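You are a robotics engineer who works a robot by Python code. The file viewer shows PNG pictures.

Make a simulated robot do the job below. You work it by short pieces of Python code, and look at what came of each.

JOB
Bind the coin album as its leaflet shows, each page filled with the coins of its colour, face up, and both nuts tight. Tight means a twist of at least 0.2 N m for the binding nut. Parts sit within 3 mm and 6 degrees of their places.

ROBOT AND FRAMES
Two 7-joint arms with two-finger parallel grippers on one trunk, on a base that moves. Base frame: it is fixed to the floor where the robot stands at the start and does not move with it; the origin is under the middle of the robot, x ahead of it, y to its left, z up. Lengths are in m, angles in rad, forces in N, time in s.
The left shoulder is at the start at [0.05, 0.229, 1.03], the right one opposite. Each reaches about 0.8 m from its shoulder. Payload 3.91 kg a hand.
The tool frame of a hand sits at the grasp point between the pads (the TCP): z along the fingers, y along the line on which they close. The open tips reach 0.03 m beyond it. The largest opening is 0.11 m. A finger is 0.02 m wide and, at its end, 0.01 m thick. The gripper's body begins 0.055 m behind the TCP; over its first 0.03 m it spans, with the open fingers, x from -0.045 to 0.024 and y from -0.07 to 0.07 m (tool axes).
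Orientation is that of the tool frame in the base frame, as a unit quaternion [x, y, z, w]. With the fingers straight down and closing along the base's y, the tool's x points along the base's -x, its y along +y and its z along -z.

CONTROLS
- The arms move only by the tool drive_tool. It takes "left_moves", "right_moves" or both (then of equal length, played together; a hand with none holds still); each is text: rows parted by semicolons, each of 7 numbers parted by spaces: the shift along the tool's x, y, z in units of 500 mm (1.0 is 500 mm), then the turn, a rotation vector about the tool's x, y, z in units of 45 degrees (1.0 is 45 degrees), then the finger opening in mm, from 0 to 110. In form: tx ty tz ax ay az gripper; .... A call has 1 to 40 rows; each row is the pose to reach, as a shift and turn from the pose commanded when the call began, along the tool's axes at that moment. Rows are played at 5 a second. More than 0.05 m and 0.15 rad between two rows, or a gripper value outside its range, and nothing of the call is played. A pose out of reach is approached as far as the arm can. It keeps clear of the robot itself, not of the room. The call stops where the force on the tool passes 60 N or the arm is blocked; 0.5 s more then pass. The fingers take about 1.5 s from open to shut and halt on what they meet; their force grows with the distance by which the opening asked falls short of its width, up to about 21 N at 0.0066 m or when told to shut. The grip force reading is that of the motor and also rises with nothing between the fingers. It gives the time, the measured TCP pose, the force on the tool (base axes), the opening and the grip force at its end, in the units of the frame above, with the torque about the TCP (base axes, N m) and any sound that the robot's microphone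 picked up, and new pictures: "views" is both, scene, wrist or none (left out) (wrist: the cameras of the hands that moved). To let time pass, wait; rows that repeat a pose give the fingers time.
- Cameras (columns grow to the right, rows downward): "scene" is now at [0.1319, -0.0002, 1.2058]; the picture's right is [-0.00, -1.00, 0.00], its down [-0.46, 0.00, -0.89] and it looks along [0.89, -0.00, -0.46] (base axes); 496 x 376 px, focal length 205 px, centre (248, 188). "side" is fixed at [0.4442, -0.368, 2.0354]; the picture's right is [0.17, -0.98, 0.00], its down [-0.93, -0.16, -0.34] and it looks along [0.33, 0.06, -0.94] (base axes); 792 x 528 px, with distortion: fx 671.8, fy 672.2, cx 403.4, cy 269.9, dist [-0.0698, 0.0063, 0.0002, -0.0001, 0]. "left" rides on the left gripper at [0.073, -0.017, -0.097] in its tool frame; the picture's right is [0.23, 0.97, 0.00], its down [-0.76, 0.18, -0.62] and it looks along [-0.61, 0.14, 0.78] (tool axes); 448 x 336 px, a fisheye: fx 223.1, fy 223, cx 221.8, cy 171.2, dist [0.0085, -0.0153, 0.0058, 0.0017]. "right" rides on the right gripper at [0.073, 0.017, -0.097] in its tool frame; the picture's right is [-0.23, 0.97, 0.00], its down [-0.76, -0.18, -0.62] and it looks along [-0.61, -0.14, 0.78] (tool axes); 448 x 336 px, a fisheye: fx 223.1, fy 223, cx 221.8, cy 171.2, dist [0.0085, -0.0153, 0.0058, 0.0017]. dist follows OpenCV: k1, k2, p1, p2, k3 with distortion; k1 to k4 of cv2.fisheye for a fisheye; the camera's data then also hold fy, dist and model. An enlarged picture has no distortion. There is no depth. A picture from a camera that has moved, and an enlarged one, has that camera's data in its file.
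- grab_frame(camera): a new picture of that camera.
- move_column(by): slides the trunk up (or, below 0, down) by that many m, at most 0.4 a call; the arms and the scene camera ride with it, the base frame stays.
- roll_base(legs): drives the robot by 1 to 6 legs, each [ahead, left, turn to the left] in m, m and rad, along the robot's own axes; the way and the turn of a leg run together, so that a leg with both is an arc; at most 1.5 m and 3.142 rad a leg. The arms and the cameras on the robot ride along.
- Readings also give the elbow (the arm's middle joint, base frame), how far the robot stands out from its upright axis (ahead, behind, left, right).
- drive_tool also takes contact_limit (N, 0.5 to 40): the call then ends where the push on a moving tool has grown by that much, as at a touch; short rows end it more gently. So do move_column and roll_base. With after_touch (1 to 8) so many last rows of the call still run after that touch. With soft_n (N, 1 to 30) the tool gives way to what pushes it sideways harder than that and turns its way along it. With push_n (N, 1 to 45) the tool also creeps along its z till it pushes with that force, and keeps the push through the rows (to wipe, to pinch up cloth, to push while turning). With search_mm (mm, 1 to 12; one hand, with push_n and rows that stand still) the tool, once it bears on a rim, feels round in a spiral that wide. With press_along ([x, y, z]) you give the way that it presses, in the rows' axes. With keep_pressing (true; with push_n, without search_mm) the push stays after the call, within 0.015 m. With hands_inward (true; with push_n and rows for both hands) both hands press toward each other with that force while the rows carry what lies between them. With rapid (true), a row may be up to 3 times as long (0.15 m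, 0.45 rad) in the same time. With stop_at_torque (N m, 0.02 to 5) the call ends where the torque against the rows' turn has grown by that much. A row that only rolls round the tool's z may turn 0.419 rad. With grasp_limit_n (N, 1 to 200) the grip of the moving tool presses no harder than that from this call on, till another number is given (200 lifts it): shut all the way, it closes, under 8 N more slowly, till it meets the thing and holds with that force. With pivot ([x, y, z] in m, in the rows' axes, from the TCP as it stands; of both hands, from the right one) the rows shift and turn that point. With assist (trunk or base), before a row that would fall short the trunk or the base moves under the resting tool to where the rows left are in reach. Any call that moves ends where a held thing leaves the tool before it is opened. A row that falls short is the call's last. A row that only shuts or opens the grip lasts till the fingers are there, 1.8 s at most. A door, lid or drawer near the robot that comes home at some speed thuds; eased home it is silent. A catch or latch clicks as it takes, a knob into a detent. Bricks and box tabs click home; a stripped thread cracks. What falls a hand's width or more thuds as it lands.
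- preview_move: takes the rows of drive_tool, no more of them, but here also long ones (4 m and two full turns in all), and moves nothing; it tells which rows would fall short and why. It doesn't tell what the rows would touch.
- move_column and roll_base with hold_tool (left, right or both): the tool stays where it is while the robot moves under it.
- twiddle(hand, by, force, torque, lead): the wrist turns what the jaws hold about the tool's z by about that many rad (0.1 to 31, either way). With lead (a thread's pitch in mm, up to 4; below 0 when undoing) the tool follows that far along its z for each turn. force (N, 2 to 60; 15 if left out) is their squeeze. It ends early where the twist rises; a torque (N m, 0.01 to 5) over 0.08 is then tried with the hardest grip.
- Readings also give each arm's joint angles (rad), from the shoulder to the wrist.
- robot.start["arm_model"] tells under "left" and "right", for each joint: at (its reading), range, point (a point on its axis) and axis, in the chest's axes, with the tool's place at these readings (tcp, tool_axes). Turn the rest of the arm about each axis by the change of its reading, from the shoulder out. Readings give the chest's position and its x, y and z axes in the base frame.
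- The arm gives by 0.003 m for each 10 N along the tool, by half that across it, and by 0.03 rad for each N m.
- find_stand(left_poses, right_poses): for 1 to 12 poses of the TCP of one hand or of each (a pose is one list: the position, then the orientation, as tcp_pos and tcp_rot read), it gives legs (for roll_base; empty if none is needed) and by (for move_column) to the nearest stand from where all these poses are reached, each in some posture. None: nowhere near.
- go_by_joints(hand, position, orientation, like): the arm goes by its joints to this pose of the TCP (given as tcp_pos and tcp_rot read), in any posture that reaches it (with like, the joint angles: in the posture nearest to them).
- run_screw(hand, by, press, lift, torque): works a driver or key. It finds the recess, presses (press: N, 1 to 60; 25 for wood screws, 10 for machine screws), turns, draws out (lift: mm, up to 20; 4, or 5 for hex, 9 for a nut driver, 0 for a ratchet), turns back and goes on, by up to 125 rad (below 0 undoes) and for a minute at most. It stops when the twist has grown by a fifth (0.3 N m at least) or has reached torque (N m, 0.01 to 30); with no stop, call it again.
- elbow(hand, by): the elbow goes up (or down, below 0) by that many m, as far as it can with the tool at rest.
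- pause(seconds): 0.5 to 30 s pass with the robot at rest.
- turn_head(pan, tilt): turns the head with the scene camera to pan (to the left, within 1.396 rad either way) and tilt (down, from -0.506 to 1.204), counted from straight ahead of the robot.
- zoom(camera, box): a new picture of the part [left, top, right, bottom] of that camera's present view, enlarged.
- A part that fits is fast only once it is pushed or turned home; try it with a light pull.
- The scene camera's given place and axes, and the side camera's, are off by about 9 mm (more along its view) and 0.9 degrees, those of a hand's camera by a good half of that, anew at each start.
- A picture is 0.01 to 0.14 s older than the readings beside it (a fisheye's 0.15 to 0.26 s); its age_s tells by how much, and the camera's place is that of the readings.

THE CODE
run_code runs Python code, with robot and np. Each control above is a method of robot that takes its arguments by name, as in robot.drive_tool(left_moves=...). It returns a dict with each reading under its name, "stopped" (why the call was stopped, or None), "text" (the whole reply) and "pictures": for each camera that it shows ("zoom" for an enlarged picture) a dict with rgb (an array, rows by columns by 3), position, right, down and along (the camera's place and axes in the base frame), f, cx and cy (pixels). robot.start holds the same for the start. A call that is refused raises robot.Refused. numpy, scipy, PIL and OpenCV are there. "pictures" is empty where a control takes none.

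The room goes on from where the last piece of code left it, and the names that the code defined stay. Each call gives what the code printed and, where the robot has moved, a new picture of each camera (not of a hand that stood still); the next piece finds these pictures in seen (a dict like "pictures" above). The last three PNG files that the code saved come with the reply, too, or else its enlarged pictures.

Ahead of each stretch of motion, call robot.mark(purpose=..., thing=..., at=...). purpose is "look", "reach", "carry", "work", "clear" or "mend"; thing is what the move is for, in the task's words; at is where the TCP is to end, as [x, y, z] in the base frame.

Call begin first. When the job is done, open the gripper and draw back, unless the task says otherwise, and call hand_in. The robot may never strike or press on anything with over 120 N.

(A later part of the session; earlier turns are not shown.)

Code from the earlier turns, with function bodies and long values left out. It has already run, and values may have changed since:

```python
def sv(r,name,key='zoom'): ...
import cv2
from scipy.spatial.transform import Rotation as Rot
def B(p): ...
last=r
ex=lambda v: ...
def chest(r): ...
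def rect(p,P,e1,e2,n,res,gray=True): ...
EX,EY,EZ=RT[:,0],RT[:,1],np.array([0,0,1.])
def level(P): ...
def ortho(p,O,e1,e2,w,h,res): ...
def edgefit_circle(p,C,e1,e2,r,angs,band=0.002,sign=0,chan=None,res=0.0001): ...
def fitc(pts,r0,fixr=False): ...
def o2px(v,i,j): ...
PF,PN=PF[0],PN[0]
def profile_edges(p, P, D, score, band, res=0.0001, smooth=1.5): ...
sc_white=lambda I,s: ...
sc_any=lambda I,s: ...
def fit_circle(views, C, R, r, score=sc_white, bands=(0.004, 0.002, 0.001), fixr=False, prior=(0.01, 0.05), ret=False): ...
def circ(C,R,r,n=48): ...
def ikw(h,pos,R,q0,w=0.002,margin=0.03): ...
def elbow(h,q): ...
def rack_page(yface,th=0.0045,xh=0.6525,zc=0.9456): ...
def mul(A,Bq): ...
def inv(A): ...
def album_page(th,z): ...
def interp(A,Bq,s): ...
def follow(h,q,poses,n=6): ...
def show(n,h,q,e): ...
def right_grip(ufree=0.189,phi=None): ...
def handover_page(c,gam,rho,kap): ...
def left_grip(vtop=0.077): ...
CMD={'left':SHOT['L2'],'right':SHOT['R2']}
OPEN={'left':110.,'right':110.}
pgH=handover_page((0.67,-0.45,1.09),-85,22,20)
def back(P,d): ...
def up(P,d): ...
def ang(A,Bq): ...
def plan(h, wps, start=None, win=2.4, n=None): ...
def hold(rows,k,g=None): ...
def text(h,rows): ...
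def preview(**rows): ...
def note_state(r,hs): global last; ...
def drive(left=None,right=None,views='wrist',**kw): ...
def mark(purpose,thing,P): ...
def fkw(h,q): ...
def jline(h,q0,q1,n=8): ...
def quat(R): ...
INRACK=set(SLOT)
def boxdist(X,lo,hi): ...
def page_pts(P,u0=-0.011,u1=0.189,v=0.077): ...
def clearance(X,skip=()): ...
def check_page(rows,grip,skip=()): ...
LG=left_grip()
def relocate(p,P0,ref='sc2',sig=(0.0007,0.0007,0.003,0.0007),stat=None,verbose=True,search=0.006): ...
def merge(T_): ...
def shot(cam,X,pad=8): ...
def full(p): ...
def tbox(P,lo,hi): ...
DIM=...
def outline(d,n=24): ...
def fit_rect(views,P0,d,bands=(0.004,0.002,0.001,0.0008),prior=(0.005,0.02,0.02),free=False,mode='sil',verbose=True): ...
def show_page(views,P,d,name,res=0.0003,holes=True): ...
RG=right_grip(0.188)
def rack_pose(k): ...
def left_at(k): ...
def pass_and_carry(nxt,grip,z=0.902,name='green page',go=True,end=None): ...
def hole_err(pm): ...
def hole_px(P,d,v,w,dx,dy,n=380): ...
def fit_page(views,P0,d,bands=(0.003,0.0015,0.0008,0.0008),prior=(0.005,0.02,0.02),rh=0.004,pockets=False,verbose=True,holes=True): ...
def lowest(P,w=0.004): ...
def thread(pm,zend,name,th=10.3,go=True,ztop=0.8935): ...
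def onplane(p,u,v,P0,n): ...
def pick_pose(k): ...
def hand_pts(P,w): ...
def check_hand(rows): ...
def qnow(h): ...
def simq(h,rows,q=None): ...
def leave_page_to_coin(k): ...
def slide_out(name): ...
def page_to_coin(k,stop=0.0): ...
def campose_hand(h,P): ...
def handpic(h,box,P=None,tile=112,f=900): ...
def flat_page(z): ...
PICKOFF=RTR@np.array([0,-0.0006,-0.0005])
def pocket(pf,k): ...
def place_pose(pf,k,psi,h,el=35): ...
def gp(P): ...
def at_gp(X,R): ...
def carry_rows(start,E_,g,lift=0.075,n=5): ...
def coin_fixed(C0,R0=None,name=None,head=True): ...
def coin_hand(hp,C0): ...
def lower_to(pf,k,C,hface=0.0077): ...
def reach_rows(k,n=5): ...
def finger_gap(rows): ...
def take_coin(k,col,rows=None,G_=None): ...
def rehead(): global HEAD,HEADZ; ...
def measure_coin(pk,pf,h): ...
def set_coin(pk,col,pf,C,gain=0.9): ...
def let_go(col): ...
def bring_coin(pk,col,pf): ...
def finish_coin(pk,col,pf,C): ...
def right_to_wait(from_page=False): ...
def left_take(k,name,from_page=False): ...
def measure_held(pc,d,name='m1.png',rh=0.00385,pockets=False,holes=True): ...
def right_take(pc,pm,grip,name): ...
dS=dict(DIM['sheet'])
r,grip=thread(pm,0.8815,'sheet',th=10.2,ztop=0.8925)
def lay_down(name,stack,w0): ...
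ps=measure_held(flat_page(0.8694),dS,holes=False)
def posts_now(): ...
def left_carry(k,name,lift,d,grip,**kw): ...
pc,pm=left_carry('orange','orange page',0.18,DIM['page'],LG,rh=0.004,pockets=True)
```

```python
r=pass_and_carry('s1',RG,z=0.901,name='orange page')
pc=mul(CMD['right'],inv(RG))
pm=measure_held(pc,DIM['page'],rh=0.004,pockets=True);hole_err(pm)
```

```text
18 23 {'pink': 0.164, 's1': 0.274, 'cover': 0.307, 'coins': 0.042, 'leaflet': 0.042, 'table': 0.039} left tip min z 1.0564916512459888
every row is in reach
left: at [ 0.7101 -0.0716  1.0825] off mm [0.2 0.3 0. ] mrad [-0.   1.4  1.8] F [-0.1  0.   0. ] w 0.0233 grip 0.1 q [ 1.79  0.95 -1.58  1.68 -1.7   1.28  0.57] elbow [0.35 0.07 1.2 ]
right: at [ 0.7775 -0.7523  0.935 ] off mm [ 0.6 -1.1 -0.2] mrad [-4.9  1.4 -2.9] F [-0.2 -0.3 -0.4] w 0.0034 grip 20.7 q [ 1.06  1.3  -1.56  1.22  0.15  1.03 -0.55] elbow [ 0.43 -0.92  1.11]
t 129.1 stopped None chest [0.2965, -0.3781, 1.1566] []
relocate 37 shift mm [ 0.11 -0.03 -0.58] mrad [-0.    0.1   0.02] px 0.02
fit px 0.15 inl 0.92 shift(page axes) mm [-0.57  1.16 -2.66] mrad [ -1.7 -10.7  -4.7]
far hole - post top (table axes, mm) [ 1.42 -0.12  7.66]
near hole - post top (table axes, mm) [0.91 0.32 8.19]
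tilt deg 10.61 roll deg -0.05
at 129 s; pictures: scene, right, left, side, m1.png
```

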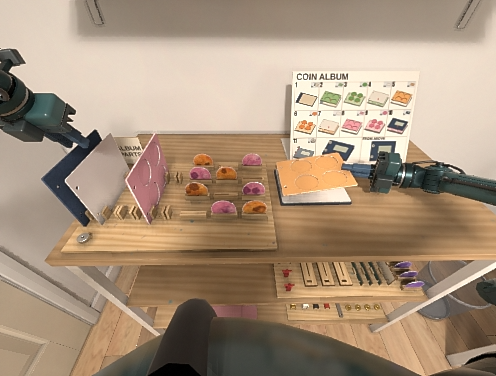

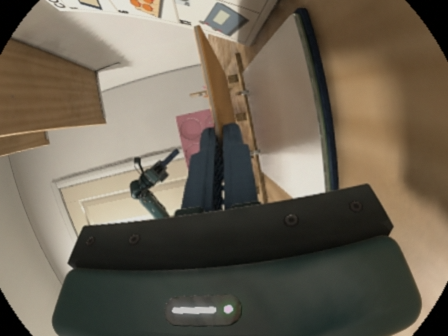

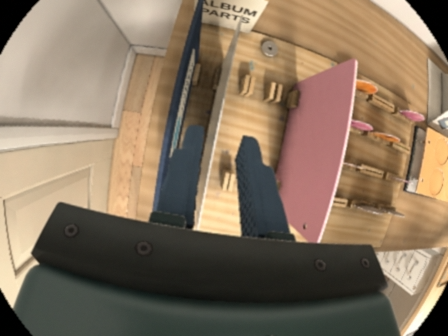

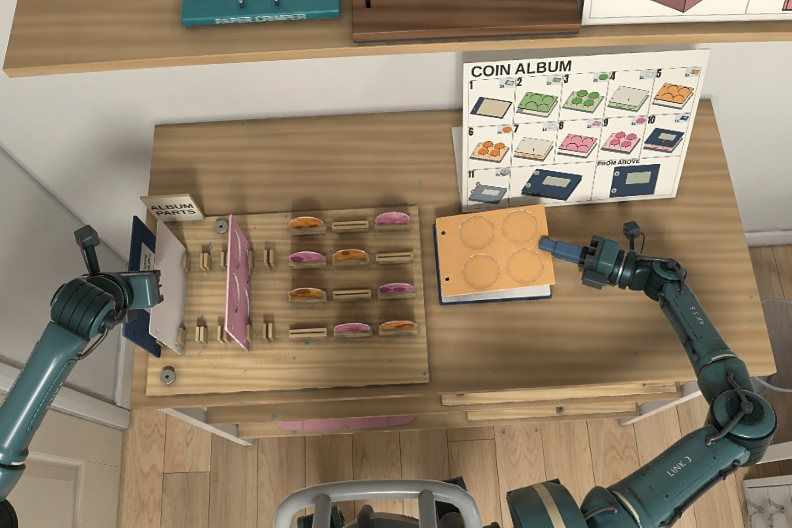

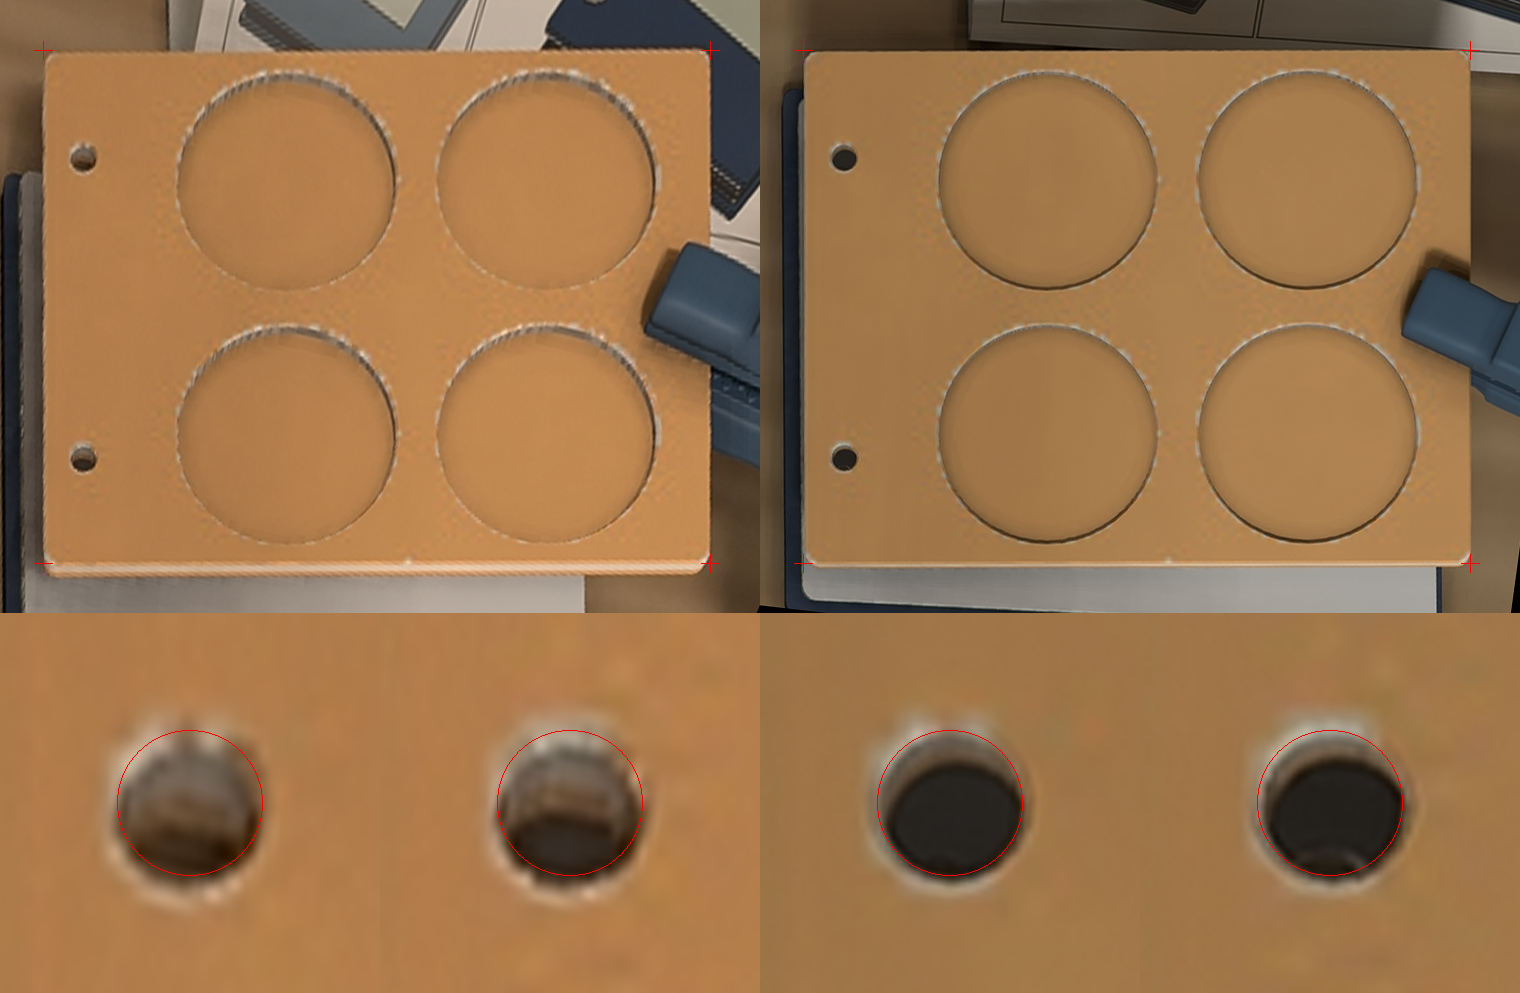

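```python
r,grip=thread(pm,0.8815,'orange page',th=10.4)
pc=mul(CMD['right'],inv(grip))
pm=measure_held(pc,DIM['page'],pockets=True,holes=False);hole_err(pm)
```

```text
8 {'body': np.float64(0.007), 'tip': np.float64(0.0403), 'fing': np.float64(0.0411), 'box': np.float64(0.0475)}
right: at [ 0.7777 -0.7524  0.9174] off mm [ 1.  -0.8 -0.3] mrad [-1.2  3.3  0.8] F [ 0.6  0.6 -0.9] w 0.0034 grip 20.5 q [ 1.02  1.26 -1.55  1.17  0.17  1.06 -0.59] elbow [ 0.44 -0.92  1.1 ]
t 130.9 stopped None chest [0.2965, -0.3781, 1.1566] []
relocate 41 shift mm [-0.01 -0.    0.01] mrad [-0.    0.01  0.01] px 0.02
fit px 0.09 inl 0.95 shift(page axes) mm [-0.42 -0.87  0.11] mrad [0.3 0.8 4.4]
far hole - post top (table axes, mm) [-0.61  0.63 -9.08]
near hole - post top (table axes, mm) [-1.13  0.24 -8.57]
tilt deg 10.35 roll deg -0.03
at 131 s; pictures: scene, right, side, m1.png
```

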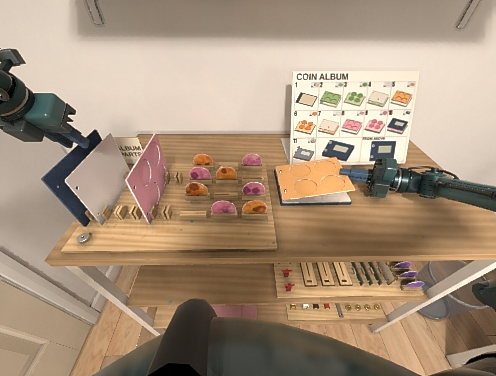

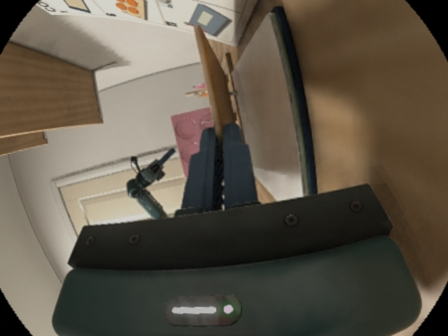

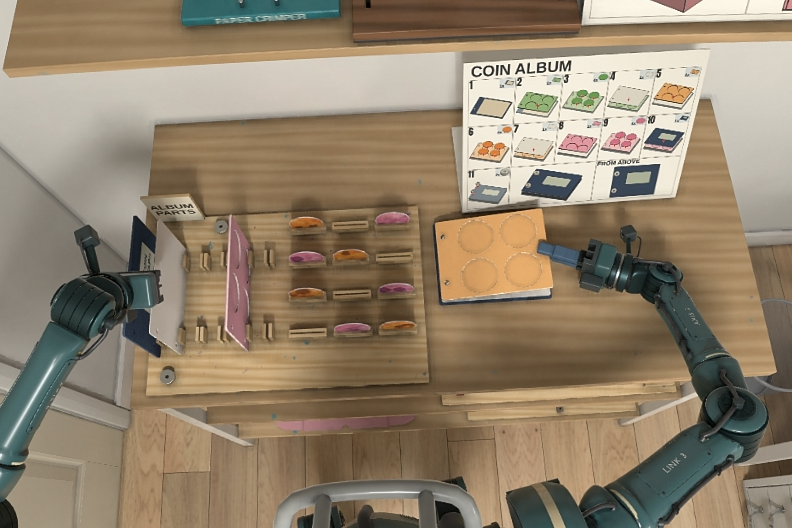

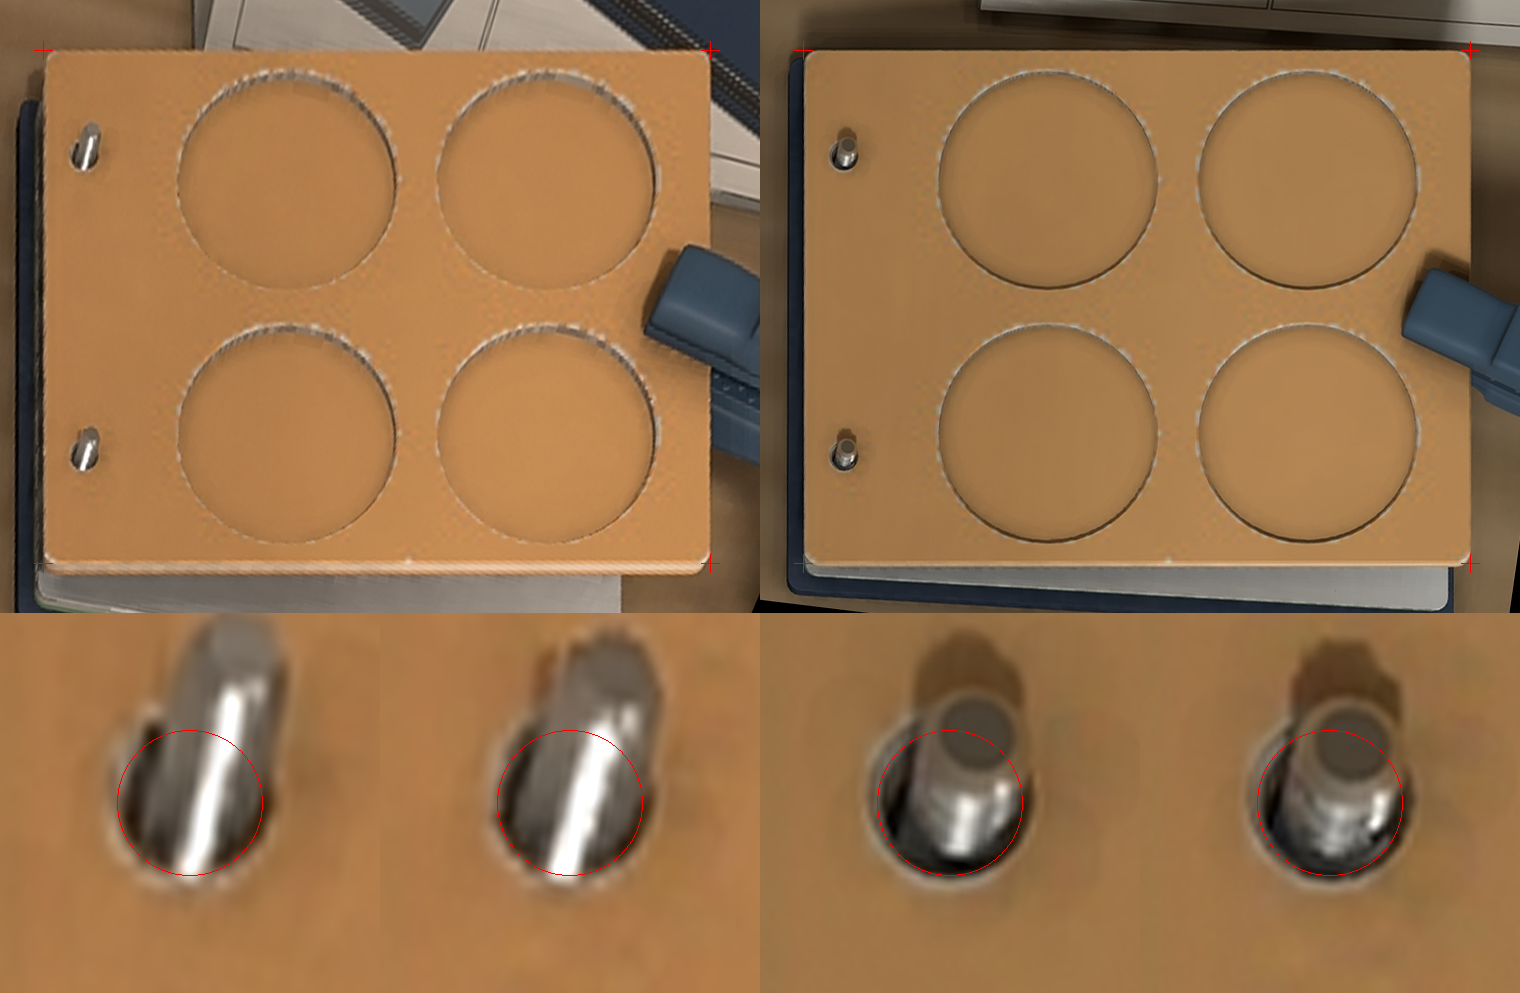

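```python
r=lay_down('orange page',0.0102,4)
pf=measure_held(flat_page(0.872),DIM['page'],pockets=True,holes=False);hole_err(pf);print('yaw mrad',Rot.from_matrix(flat_page(0.87)[1].T@pf[1]).as_rotvec()[2]*1e3);posts_now();
```

```text
open to 60 {'body': np.float64(0.007), 'tip': np.float64(0.0127), 'fing': np.float64(0.0135), 'box': np.float64(0.0475)}
right: at [ 0.7772 -0.7805  0.9185] off mm [ 0.5 -1.   0.8] mrad [-4.4  3.1  0.1] F [-1.   0.6  0.9] w 0.0602 grip 0.0 q [ 1.01  1.26 -1.55  1.07  0.16  1.15 -0.58] elbow [ 0.44 -0.92  1.1 ]
t 135.0 stopped None chest [0.2965, -0.3781, 1.1566] []
relocate 41 shift mm [-0.02  0.02  0.03] mrad [-0.02  0.   -0.03] px 0.02
fit px 0.13 inl 0.92 shift(page axes) mm [ 0.58 -0.73  0.1 ] mrad [-0.7 -0.6  2.3]
far hole - post top (table axes, mm) [ -0.47  -0.48 -18.52]
near hole - post top (table axes, mm) [ -0.99  -0.69 -17.99]
tilt deg 0.03 roll deg -0.04
yaw mrad 2.331764502718664
post tops moved (X,Y mm, score): [[0.1, 0.1, 0.28], [-0.3, -0.1, 0.29]]
at 135 s; pictures: scene, right, side, m1.png
```

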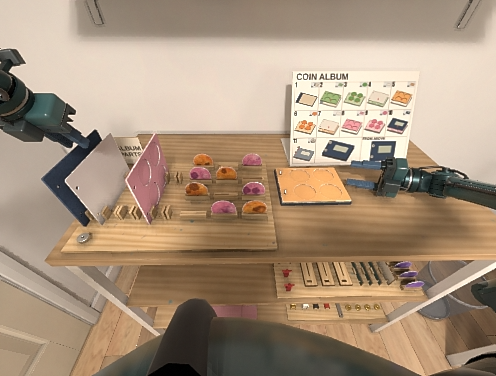

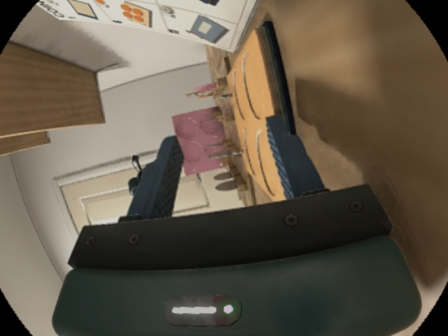

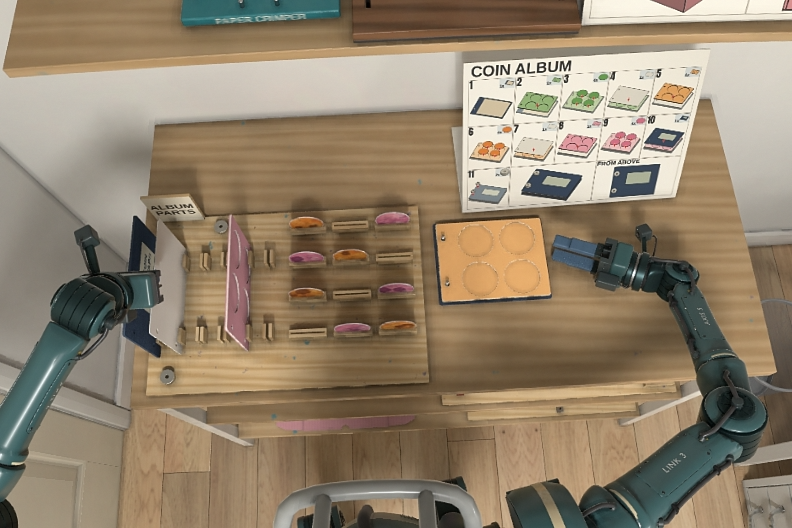

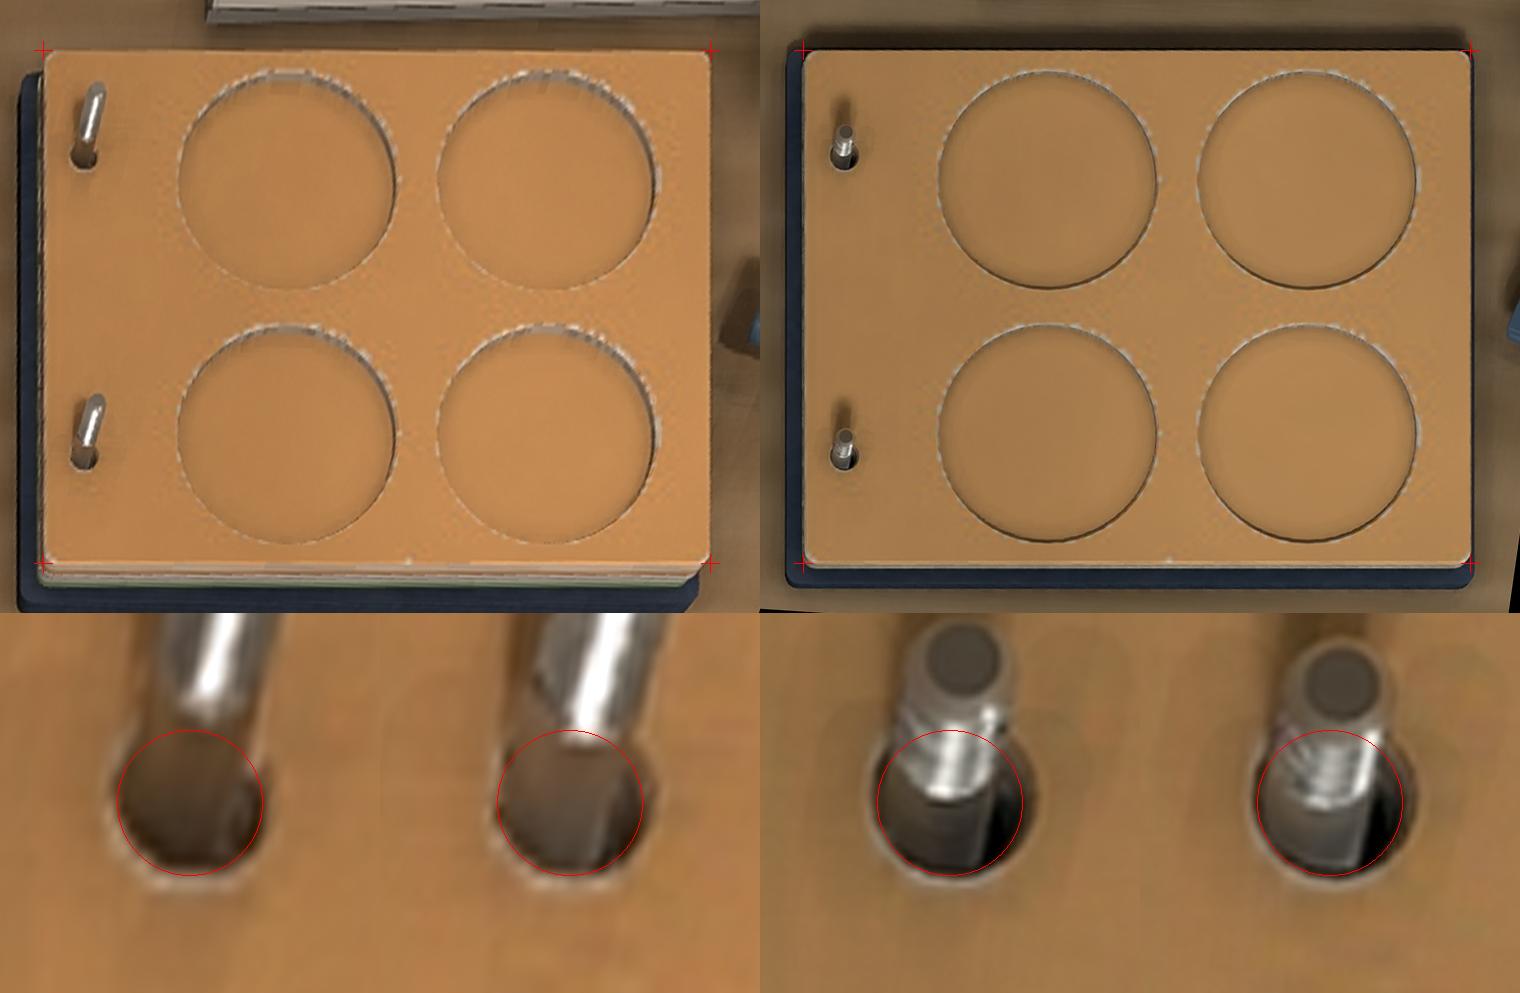

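```python
def page_to_coin(k):
    A=CMD['right'];u0=album_page(0,0.9)[1][:,0]
    W2=(A[0]+0.008*u0+[0,0,0.04],A[1])
    G_=pick_pose(k);G_=(G_[0]+PICKOFF,G_[1]);pre=up(back(G_,0.055),0.012)
    q1,e=ikw('right',*W2,qnow('right'));q2,e2=ikw('right',*pre,[1.75,0.3,-1.85,1.6,-2.0,1.3,-1.5])
    n=6;mid=[]
    for i in range(1,n):
        s=i/n;q=q1+(q2-q1)*s;R=fkw('right',q)[1]
        tip=(W2[0]+0.03*W2[1][:,2])*(1-s)+(pre[0]+0.03*pre[1][:,2])*s+np.array([0,0,0.045*np.sin(np.pi*s)**0.7])
        mid.append((tip-0.03*R[:,2],R))
    return plan('right',[(W2,69,0.15)]+[(m,69,0.22,0.72) for m in mid]+[(pre,69,0.2,0.72),(back(G_,0.035),69,0.1),(G_,69,0.06)]),G_
CHP,CHR=chest(last)
PLOFF=B([0.0002,0.0007,0.0003])
take_coin((2,1),'orange',*page_to_coin((2,1)))
C=bring_coin('FL','orange',pf)
C2=finish_coin('FL','orange',pf,C)
```

```text
37 ('body', {'coins': 0.008, 'table': 0.014}) finger gap 0.01 every row is in reach min q6 1.14 [ 1.7   0.24 -2.02  1.5  -2.07  1.14 -1.48  0.  ]
right: at [ 0.7821 -0.3859  0.9186] off mm [ 0.5 -1.4  0.4] mrad [ 3.3 -0.2  0.5] F [-0.5  0.3  0. ] w 0.0625 grip 12.3 q [ 1.7   0.24 -2.02  1.5  -2.07  1.14 -1.48] elbow [ 0.6  -0.65  1.19]
t 143.2 stopped None chest [0.2956, -0.3779, 1.1567] []
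25 ('body', {'coins': 0.012, 'table': 0.036}) every row is in reach
right: at [ 0.8184 -0.635   0.8998] off mm [ 0.7 -1.1 -1.1] mrad [ 0.   0.8 -0. ] F [-0.5  0.6  0.5] w 0.0625 grip 12.4 q [ 1.15  1.11 -1.46  1.43 -0.84  0.58 -1.12] elbow [ 0.48 -0.89  1.1 ]
t 148.6 stopped None chest [0.2957, -0.3779, 1.1563] []
relocate 32 shift mm [-0.01  0.04  0.73] mrad [-0.04 -0.09 -0.06] px 0.02
coin-pocket [0.64 0.6  7.18] normal [ 0.0062 -0.0042  1.    ] 0.44
right: at [ 0.8174 -0.6341  0.9006] off mm [ 0.1  0.3 -0.4] mrad [ 0.1 -1.1 -0.2] F [-0.1  0.6  0.9] w 0.0625 grip 12.3 q [ 1.15  1.12 -1.46  1.43 -0.85  0.58 -1.11] elbow [ 0.48 -0.89  1.1 ]
t 149.2 stopped None chest [0.2956, -0.3779, 1.1563] []
relocate 32 shift mm [-0.02  0.05 -0.  ] mrad [-0.05 -0.02  0.  ] px 0.02
coin-pocket [-0.42  1.13  7.5 ] normal [ 0.0095 -0.0037  0.9999] 0.39
NOT RELEASED
at 149 s; pictures: scene, right, side, m1.png
```

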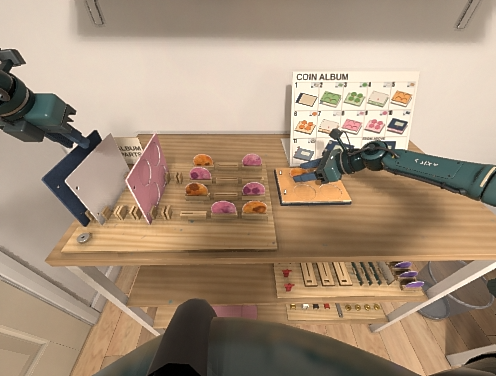

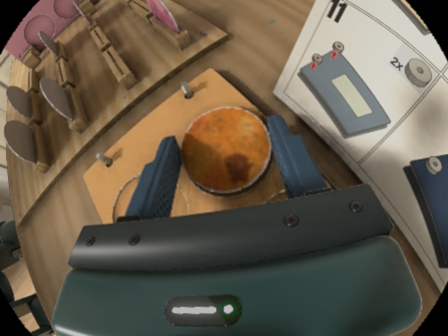

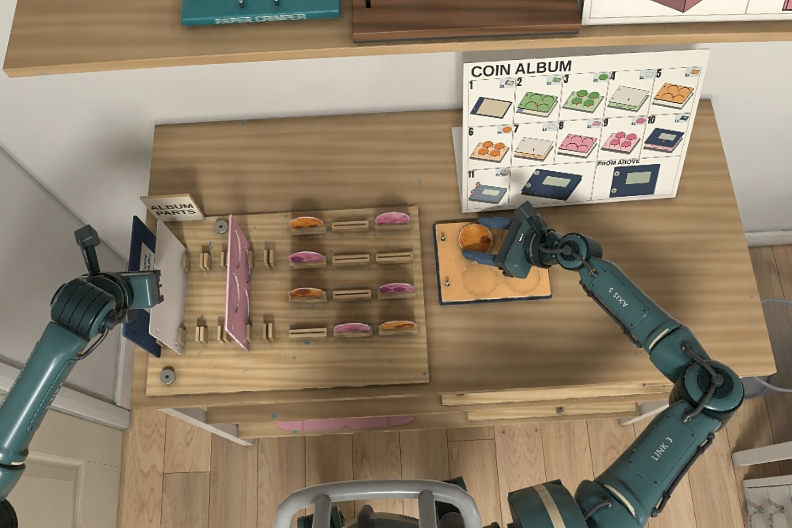

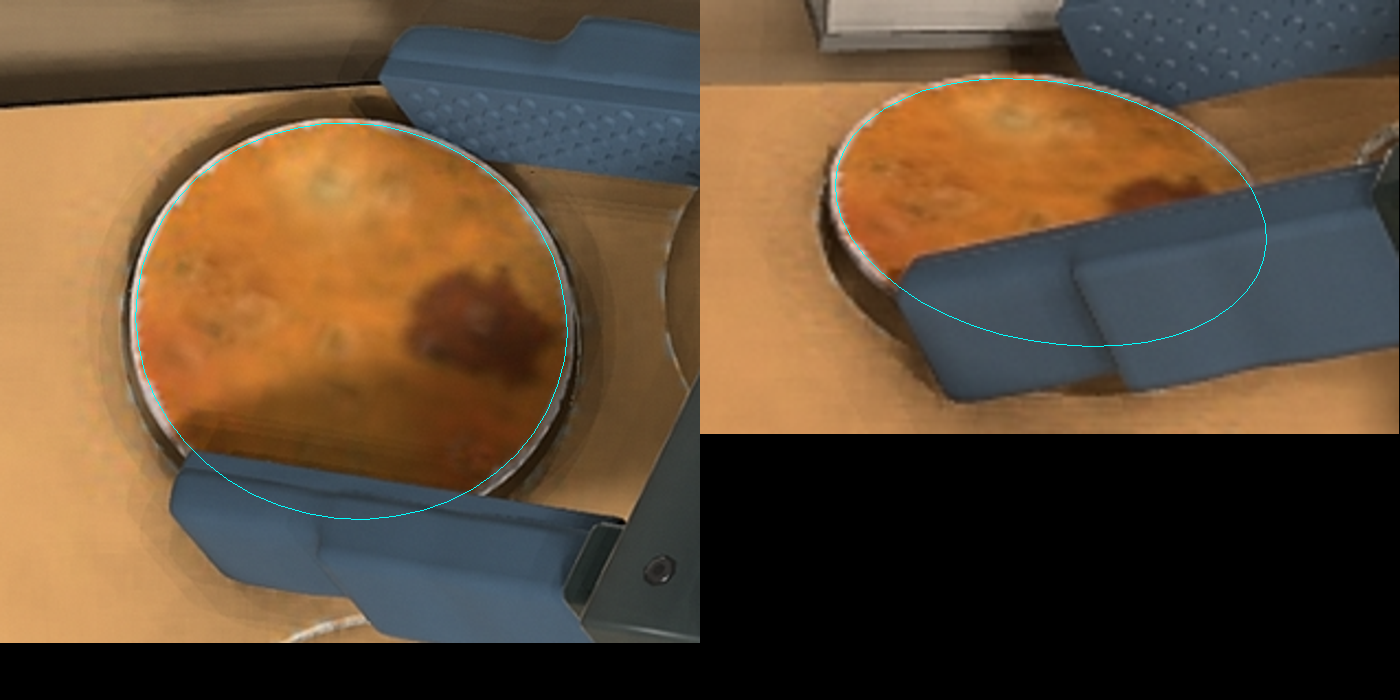

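```python
def nudge(pk,col,pf,d):
    E_=(CMD['right'][0]+d,CMD['right'][1]);mark('carry',col+' coin',E_);drive(right=[(E_,58)],views='none');return measure_coin(pk,pf,0.0078)
def finish_coin(pk,col,pf,C,tries=2):
    for i in range(tries+1):
        off=C-pocket(pf,pk);m=np.linalg.norm(off[:2])
        if m<=0.00095 and off[2]<0.0105: let_go(col);return
        if m>0.003 or i==tries: print('NOT RELEASED');return C
        d=-(0.75 if i==0 else 0.6)*off;d[2]=min(0,0.0082-off[2]);C=nudge(pk,col,pf,d)
C=nudge('FL','orange',pf,B([0.00025,-0.00085,0]))
C2=finish_coin('FL','orange',pf,C,0)
```

```text
right: at [ 0.8169 -0.6353  0.9007] off mm [-0.7 -0.  -0.2] mrad [ 0.1 -0.2 -0.2] F [-0.9  0.3 -0.7] w 0.0625 grip 12.1 q [ 1.15  1.12 -1.46  1.43 -0.85  0.58 -1.11] elbow [ 0.48 -0.89  1.1 ]
t 149.6 stopped None chest [0.2956, -0.3779, 1.1563] []
relocate 33 shift mm [-0.    0.03  0.02] mrad [-0.03  0.02 -0.01] px 0.02
coin-pocket [-0.65  0.11  7.34] normal [ 0.0074 -0.0046  1.    ] 0.42
right: at [ 0.8169 -0.6355  0.9009] off mm [-0.7 -0.3 -0. ] mrad [-0.7  0.7 -0.2] F [-0.3  1.3  0.1] w 0.0694 grip 0.0 q [ 1.15  1.12 -1.46  1.43 -0.85  0.58 -1.11] elbow [ 0.48 -0.89  1.1 ]
t 150.2 stopped None chest [0.2956, -0.3779, 1.1563] []
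at 150 s; pictures: scene, right, side, m1.png, m2.png
```

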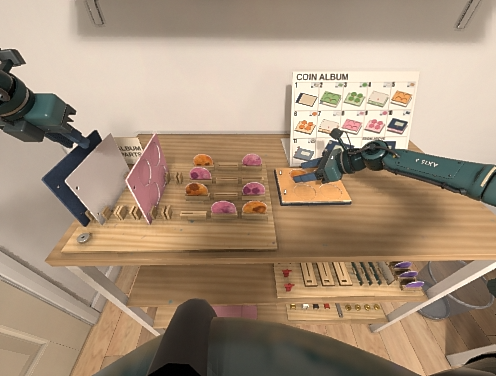

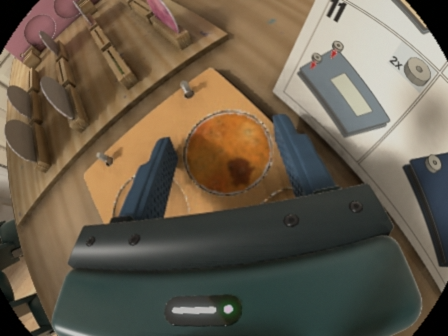

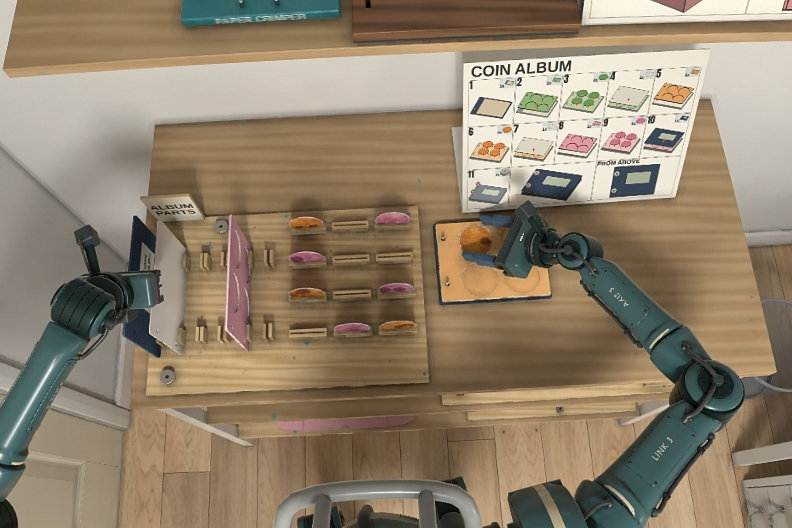

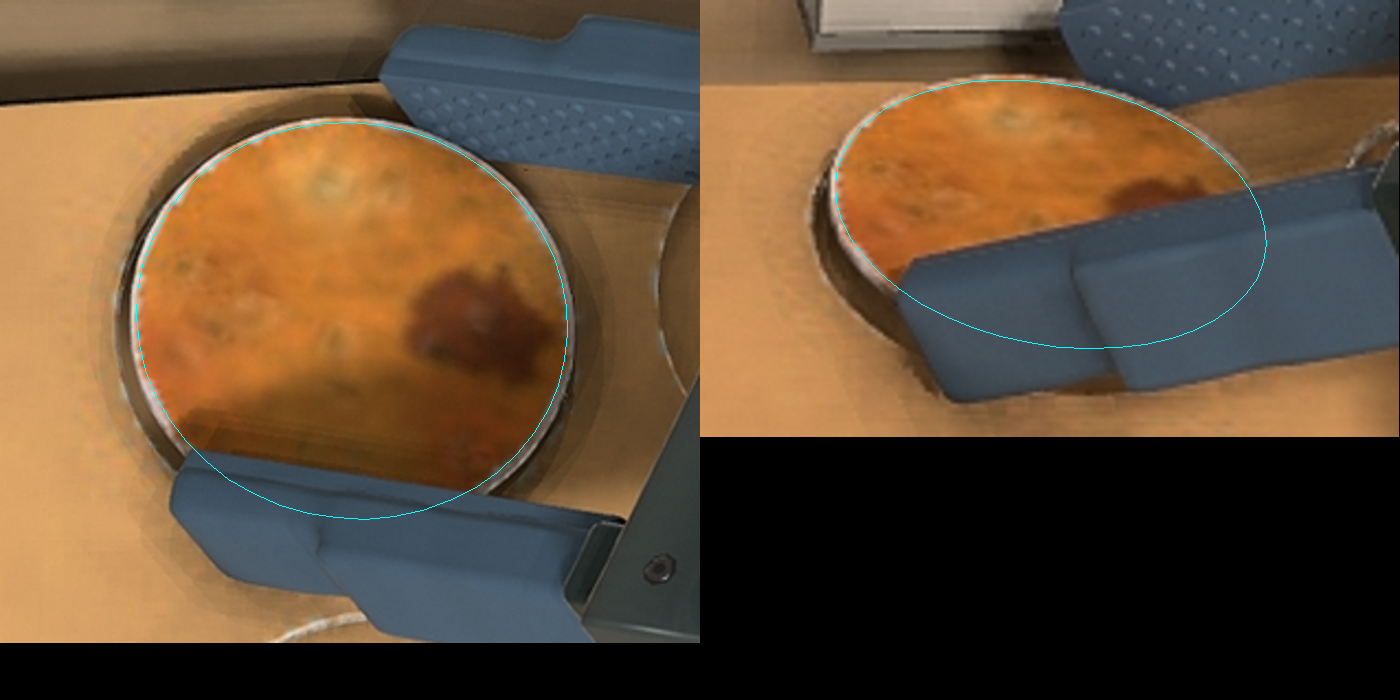

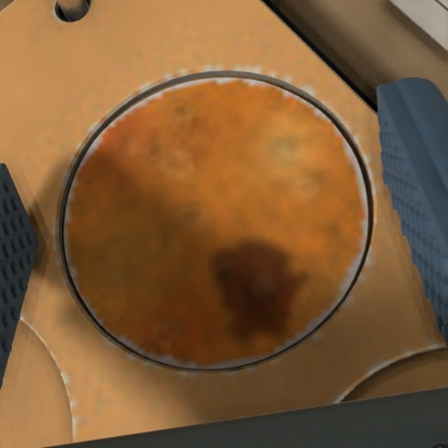

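```python
def do_coin(k,pk,col,pf,first=False):
    global PLOFF,CHP,CHR
    CHP,CHR=chest(last);PLOFF=B([0.0001,0.0011 if pk[1]=='R' else 0.0003,0.0004])
    take_coin(k,col,*(page_to_coin(k) if first else ()))
    return finish_coin(pk,col,pf,bring_coin(pk,col,pf))
C2=do_coin((3,0),'FR','orange',pf)
```

```text
27 ('body', {'pink': 0.05, 'coins': 0.008, 'table': 0.041}) finger gap 0.008 every row is in reach min q6 0.59 [ 1.58 -0.1  -1.97  0.82 -1.9   1.06 -1.83  0.  ]
right: at [ 0.8509 -0.3059  0.9183] off mm [ 0.5 -0.9 -0. ] mrad [-2.6  5.1 -2.2] F [0.  0.2 0.2] w 0.0624 grip 12.4 q [ 1.59 -0.11 -1.98  0.81 -1.88  1.05 -1.83] elbow [ 0.58 -0.55  1.15]
t 156.5 stopped None chest [0.2953, -0.3769, 1.1537] []
25 ('body', {'pink': 0.05, 'coins': 0.012, 'table': 0.037}) every row is in reach
right: at [ 0.8177 -0.7117  0.902 ] off mm [-0.3 -0.1  1. ] mrad [-1.2  1.7  1. ] F [-0.2  0.1 -0.8] w 0.0624 grip 12.8 q [ 1.18  1.2  -1.51  1.29 -0.62  0.73 -1.37] elbow [ 0.46 -0.91  1.11]
t 162.0 stopped None chest [0.296, -0.3775, 1.1574] []
relocate 36 shift mm [ 0.01  0.02 -0.95] mrad [-0.    0.04 -0.01] px 0.03
coin-pocket [-0.61  0.21  9.41] normal [0.0089 0.0014 1.    ] 0.33
right: at [ 0.8176 -0.7118  0.9022] off mm [-0.3 -0.2  1.1] mrad [0.3 2.1 0.3] F [-0.2  0.3  0.8] w 0.0696 grip 0.0 q [ 1.18  1.2  -1.51  1.29 -0.61  0.73 -1.37] elbow [ 0.46 -0.91  1.11]
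t 162.5 stopped None chest [0.296, -0.3775, 1.1575] []
at 163 s; pictures: scene, right, side, m1.png, m2.png
```

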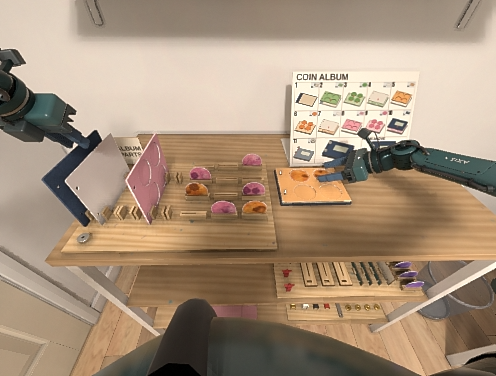

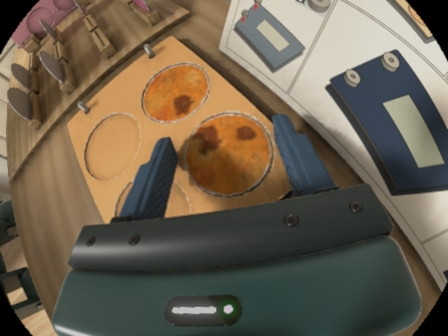

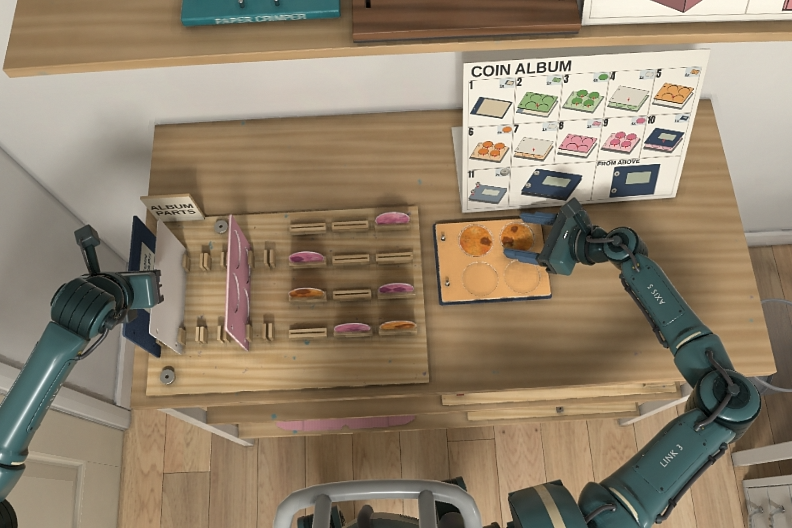

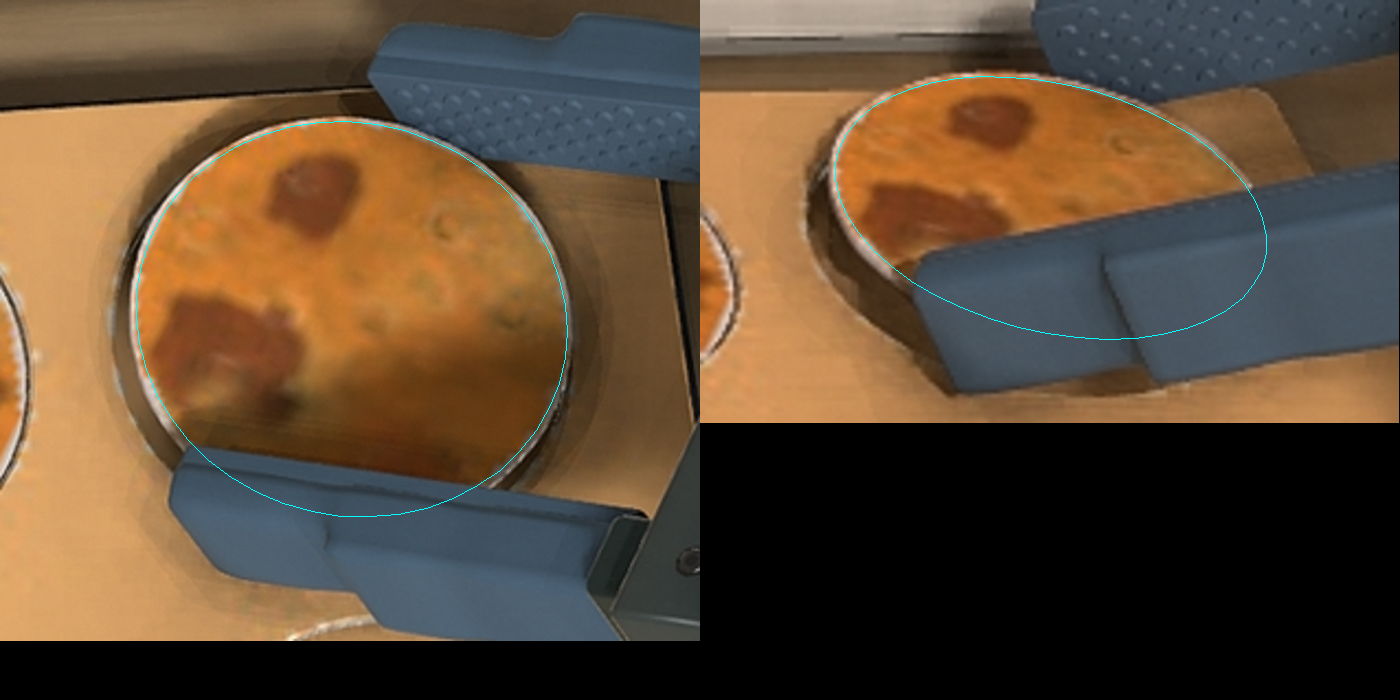

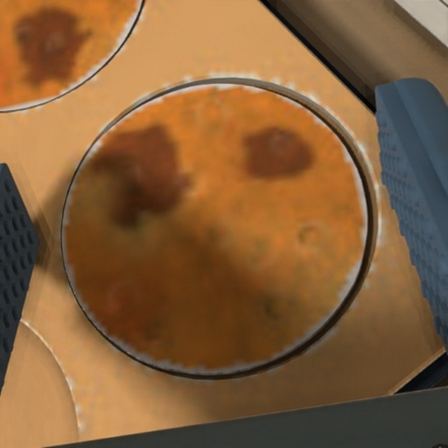

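```python
def coin_plane(views,C,z0=-0.0005):
    n=113;res=0.0005;g=(np.arange(n)-56)*res;rr=np.hypot(*np.meshgrid(g,g));m0=rr<0.028
    def feats(p,x):
        R=ex([x[1],x[2],0]);I=rect(p,C+[0,0,x[0]],R[:,0],R[:,1],n,res,gray=False)[0].astype(np.float32)
        ok=~((I[...,2]>I[...,0]*1.15)&(I[...,2]>I[...,1]*0.85))&(I.sum(2)>60);ok=(cv2.erode(ok.astype(np.uint8),np.ones((9,9)))>0)&m0
        L=np.log(I+15);w=ok.astype(np.float32);bl=lambda A,s:cv2.GaussianBlur(A*w[...,None],(0,0),s)/np.maximum(cv2.GaussianBlur(w,(0,0),s),1e-3)[...,None]
        return bl(L,1.2)-bl(L,5),ok
    def resid(x,m=None):
        (A,ma),(Bm,mb)=feats(views[0],x),feats(views[1],x)
        if m is None: m=ma&mb
        a_,b_=A[m].ravel(),Bm[m].ravel();return a_/a_.std()-b_/b_.std(),m
    zs=np.arange(-0.003,0.0045,0.0005);sc=[np.mean(resid([z,0,0])[0]**2) for z in zs];z=zs[int(np.argmin(sc))];m=cv2.erode(resid([z,0,0])[1].astype(np.uint8),np.ones((5,5)))>0
    x=np.array([z,0,0.])
    for it in range(6):
        r0=resid(x,m)[0];J=np.stack([(resid(x+d,m)[0]-resid(x-d,m)[0])/(2*d.sum()) for d in np.diag([0.0002,0.01,0.01])],1)
        w=1/(1+r0**2);x=x-np.linalg.solve((J*w[:,None]).T@J+np.diag([0,100,100]),(J*w[:,None]).T@r0+np.array([0,100,100])*x)
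    return round(x[0]*1e3,2),round(float(np.degrees(np.hypot(x[1],x[2]))),1),round(float(1-np.mean(resid(x,m)[0]**2)/2),2),round(float(m.sum()/m0.sum()),2)
def check_coins(pf,ks):
    rehead();X=page_pts(pf);vs,vh=shot('side',X),shot('scene',X)
    for k in ks:
        try: print(k,'face height mm, tilt deg, ncc, seen:',coin_plane([vs,vh],pocket(pf,k)))
        except Exception as e: print(k,'hidden')
    show_page([vh,vs],pf,DIM['page'],'m3.png');return vs,vh
check_coins(pf,['FL','FR']);
```

```text
relocate 35 shift mm [ 0.01 -0.04 -0.06] mrad [0.   0.04 0.01] px 0.02
FL face height mm, tilt deg, ncc, seen: (np.float64(-0.79), 0.1, 0.97, 0.91)
FR face height mm, tilt deg, ncc, seen: (np.float64(0.31), 2.2, 0.95, 0.39)
at 163 s; pictures: m3.png
```

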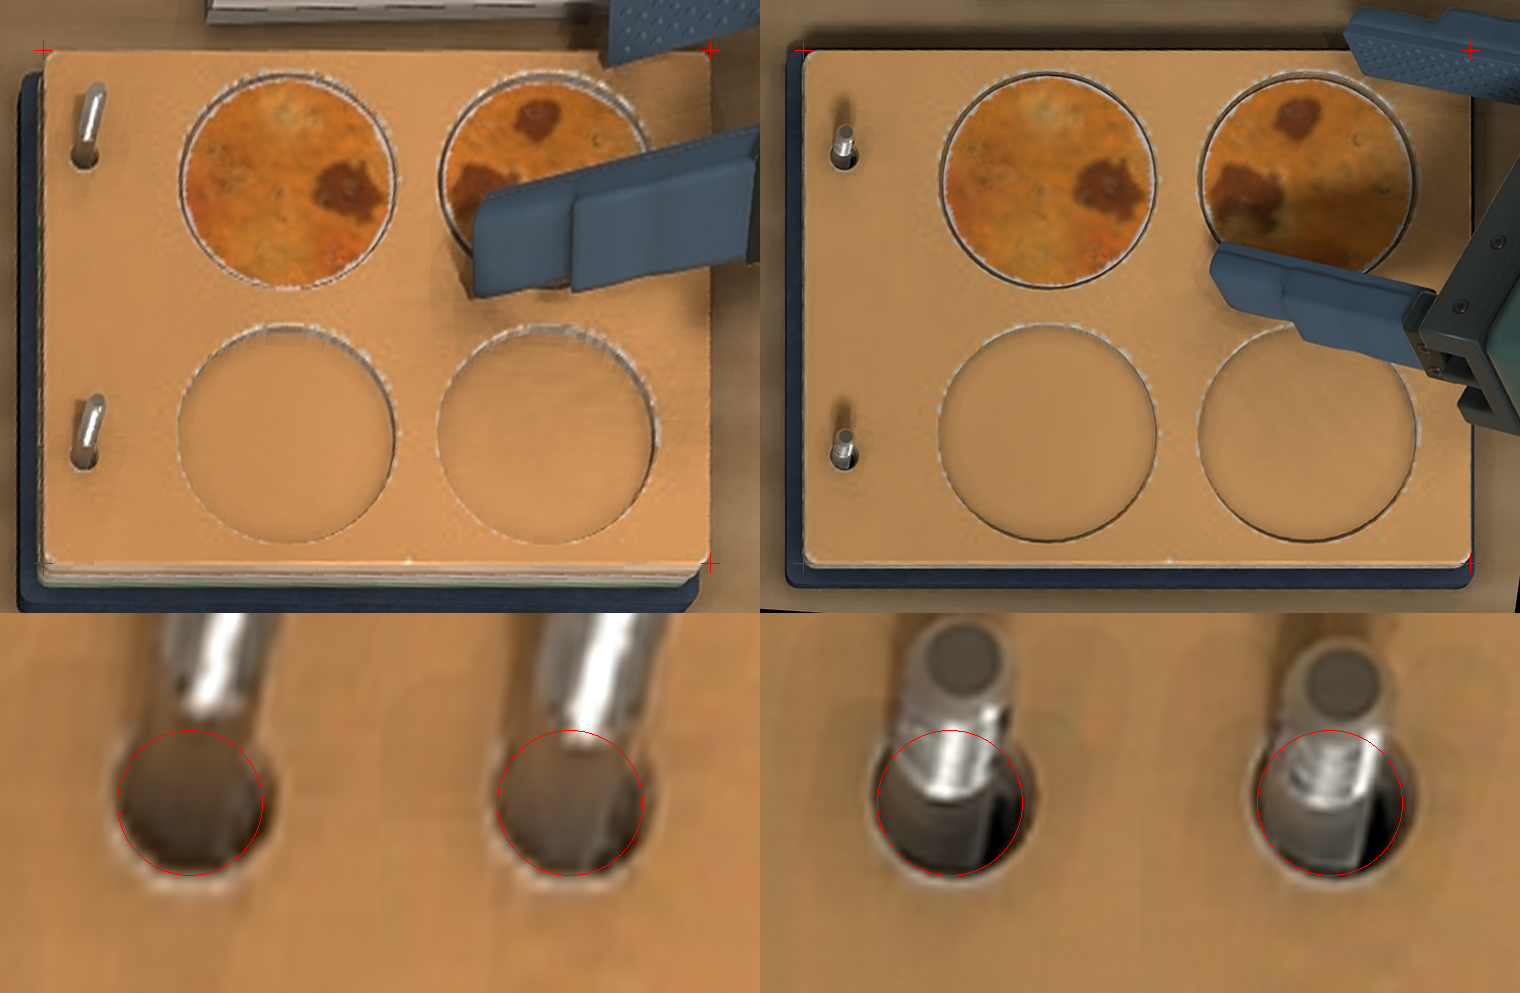

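```python
A=CMD['right'];E_=(A[0]+B([0.0006,-0.0002,-0.0024]),A[1])
mark('mend','orange coin',E_)
r=drive(right=[(E_,69),(E_,69),(E_,66),(E_,63.5),(E_,63.5)])
sv(robot.zoom(camera='right',box=[170,95,290,215]),'m2.png')
check_coins(pf,['FL','FR']);
```

```text
right: at [ 0.8189 -0.7115  0.8996] off mm [0.4 0.3 0.9] mrad [-0.7  0.9  0.5] F [-0.3  0.7 -0.4] w 0.0634 grip 0.0 q [ 1.18  1.19 -1.5   1.28 -0.61  0.73 -1.38] elbow [ 0.46 -0.91  1.1 ]
t 164.2 stopped None chest [0.296, -0.3775, 1.1575] []
relocate 35 shift mm [-0.02 -0.   -0.01] mrad [ 0.04 -0.02  0.01] px 0.03
FL face height mm, tilt deg, ncc, seen: (np.float64(-0.96), 0.1, 0.97, 0.91)
FR face height mm, tilt deg, ncc, seen: (np.float64(-0.91), 0.3, 0.95, 0.35)
at 164 s; pictures: scene, right, side, m2.png, m3.png
```

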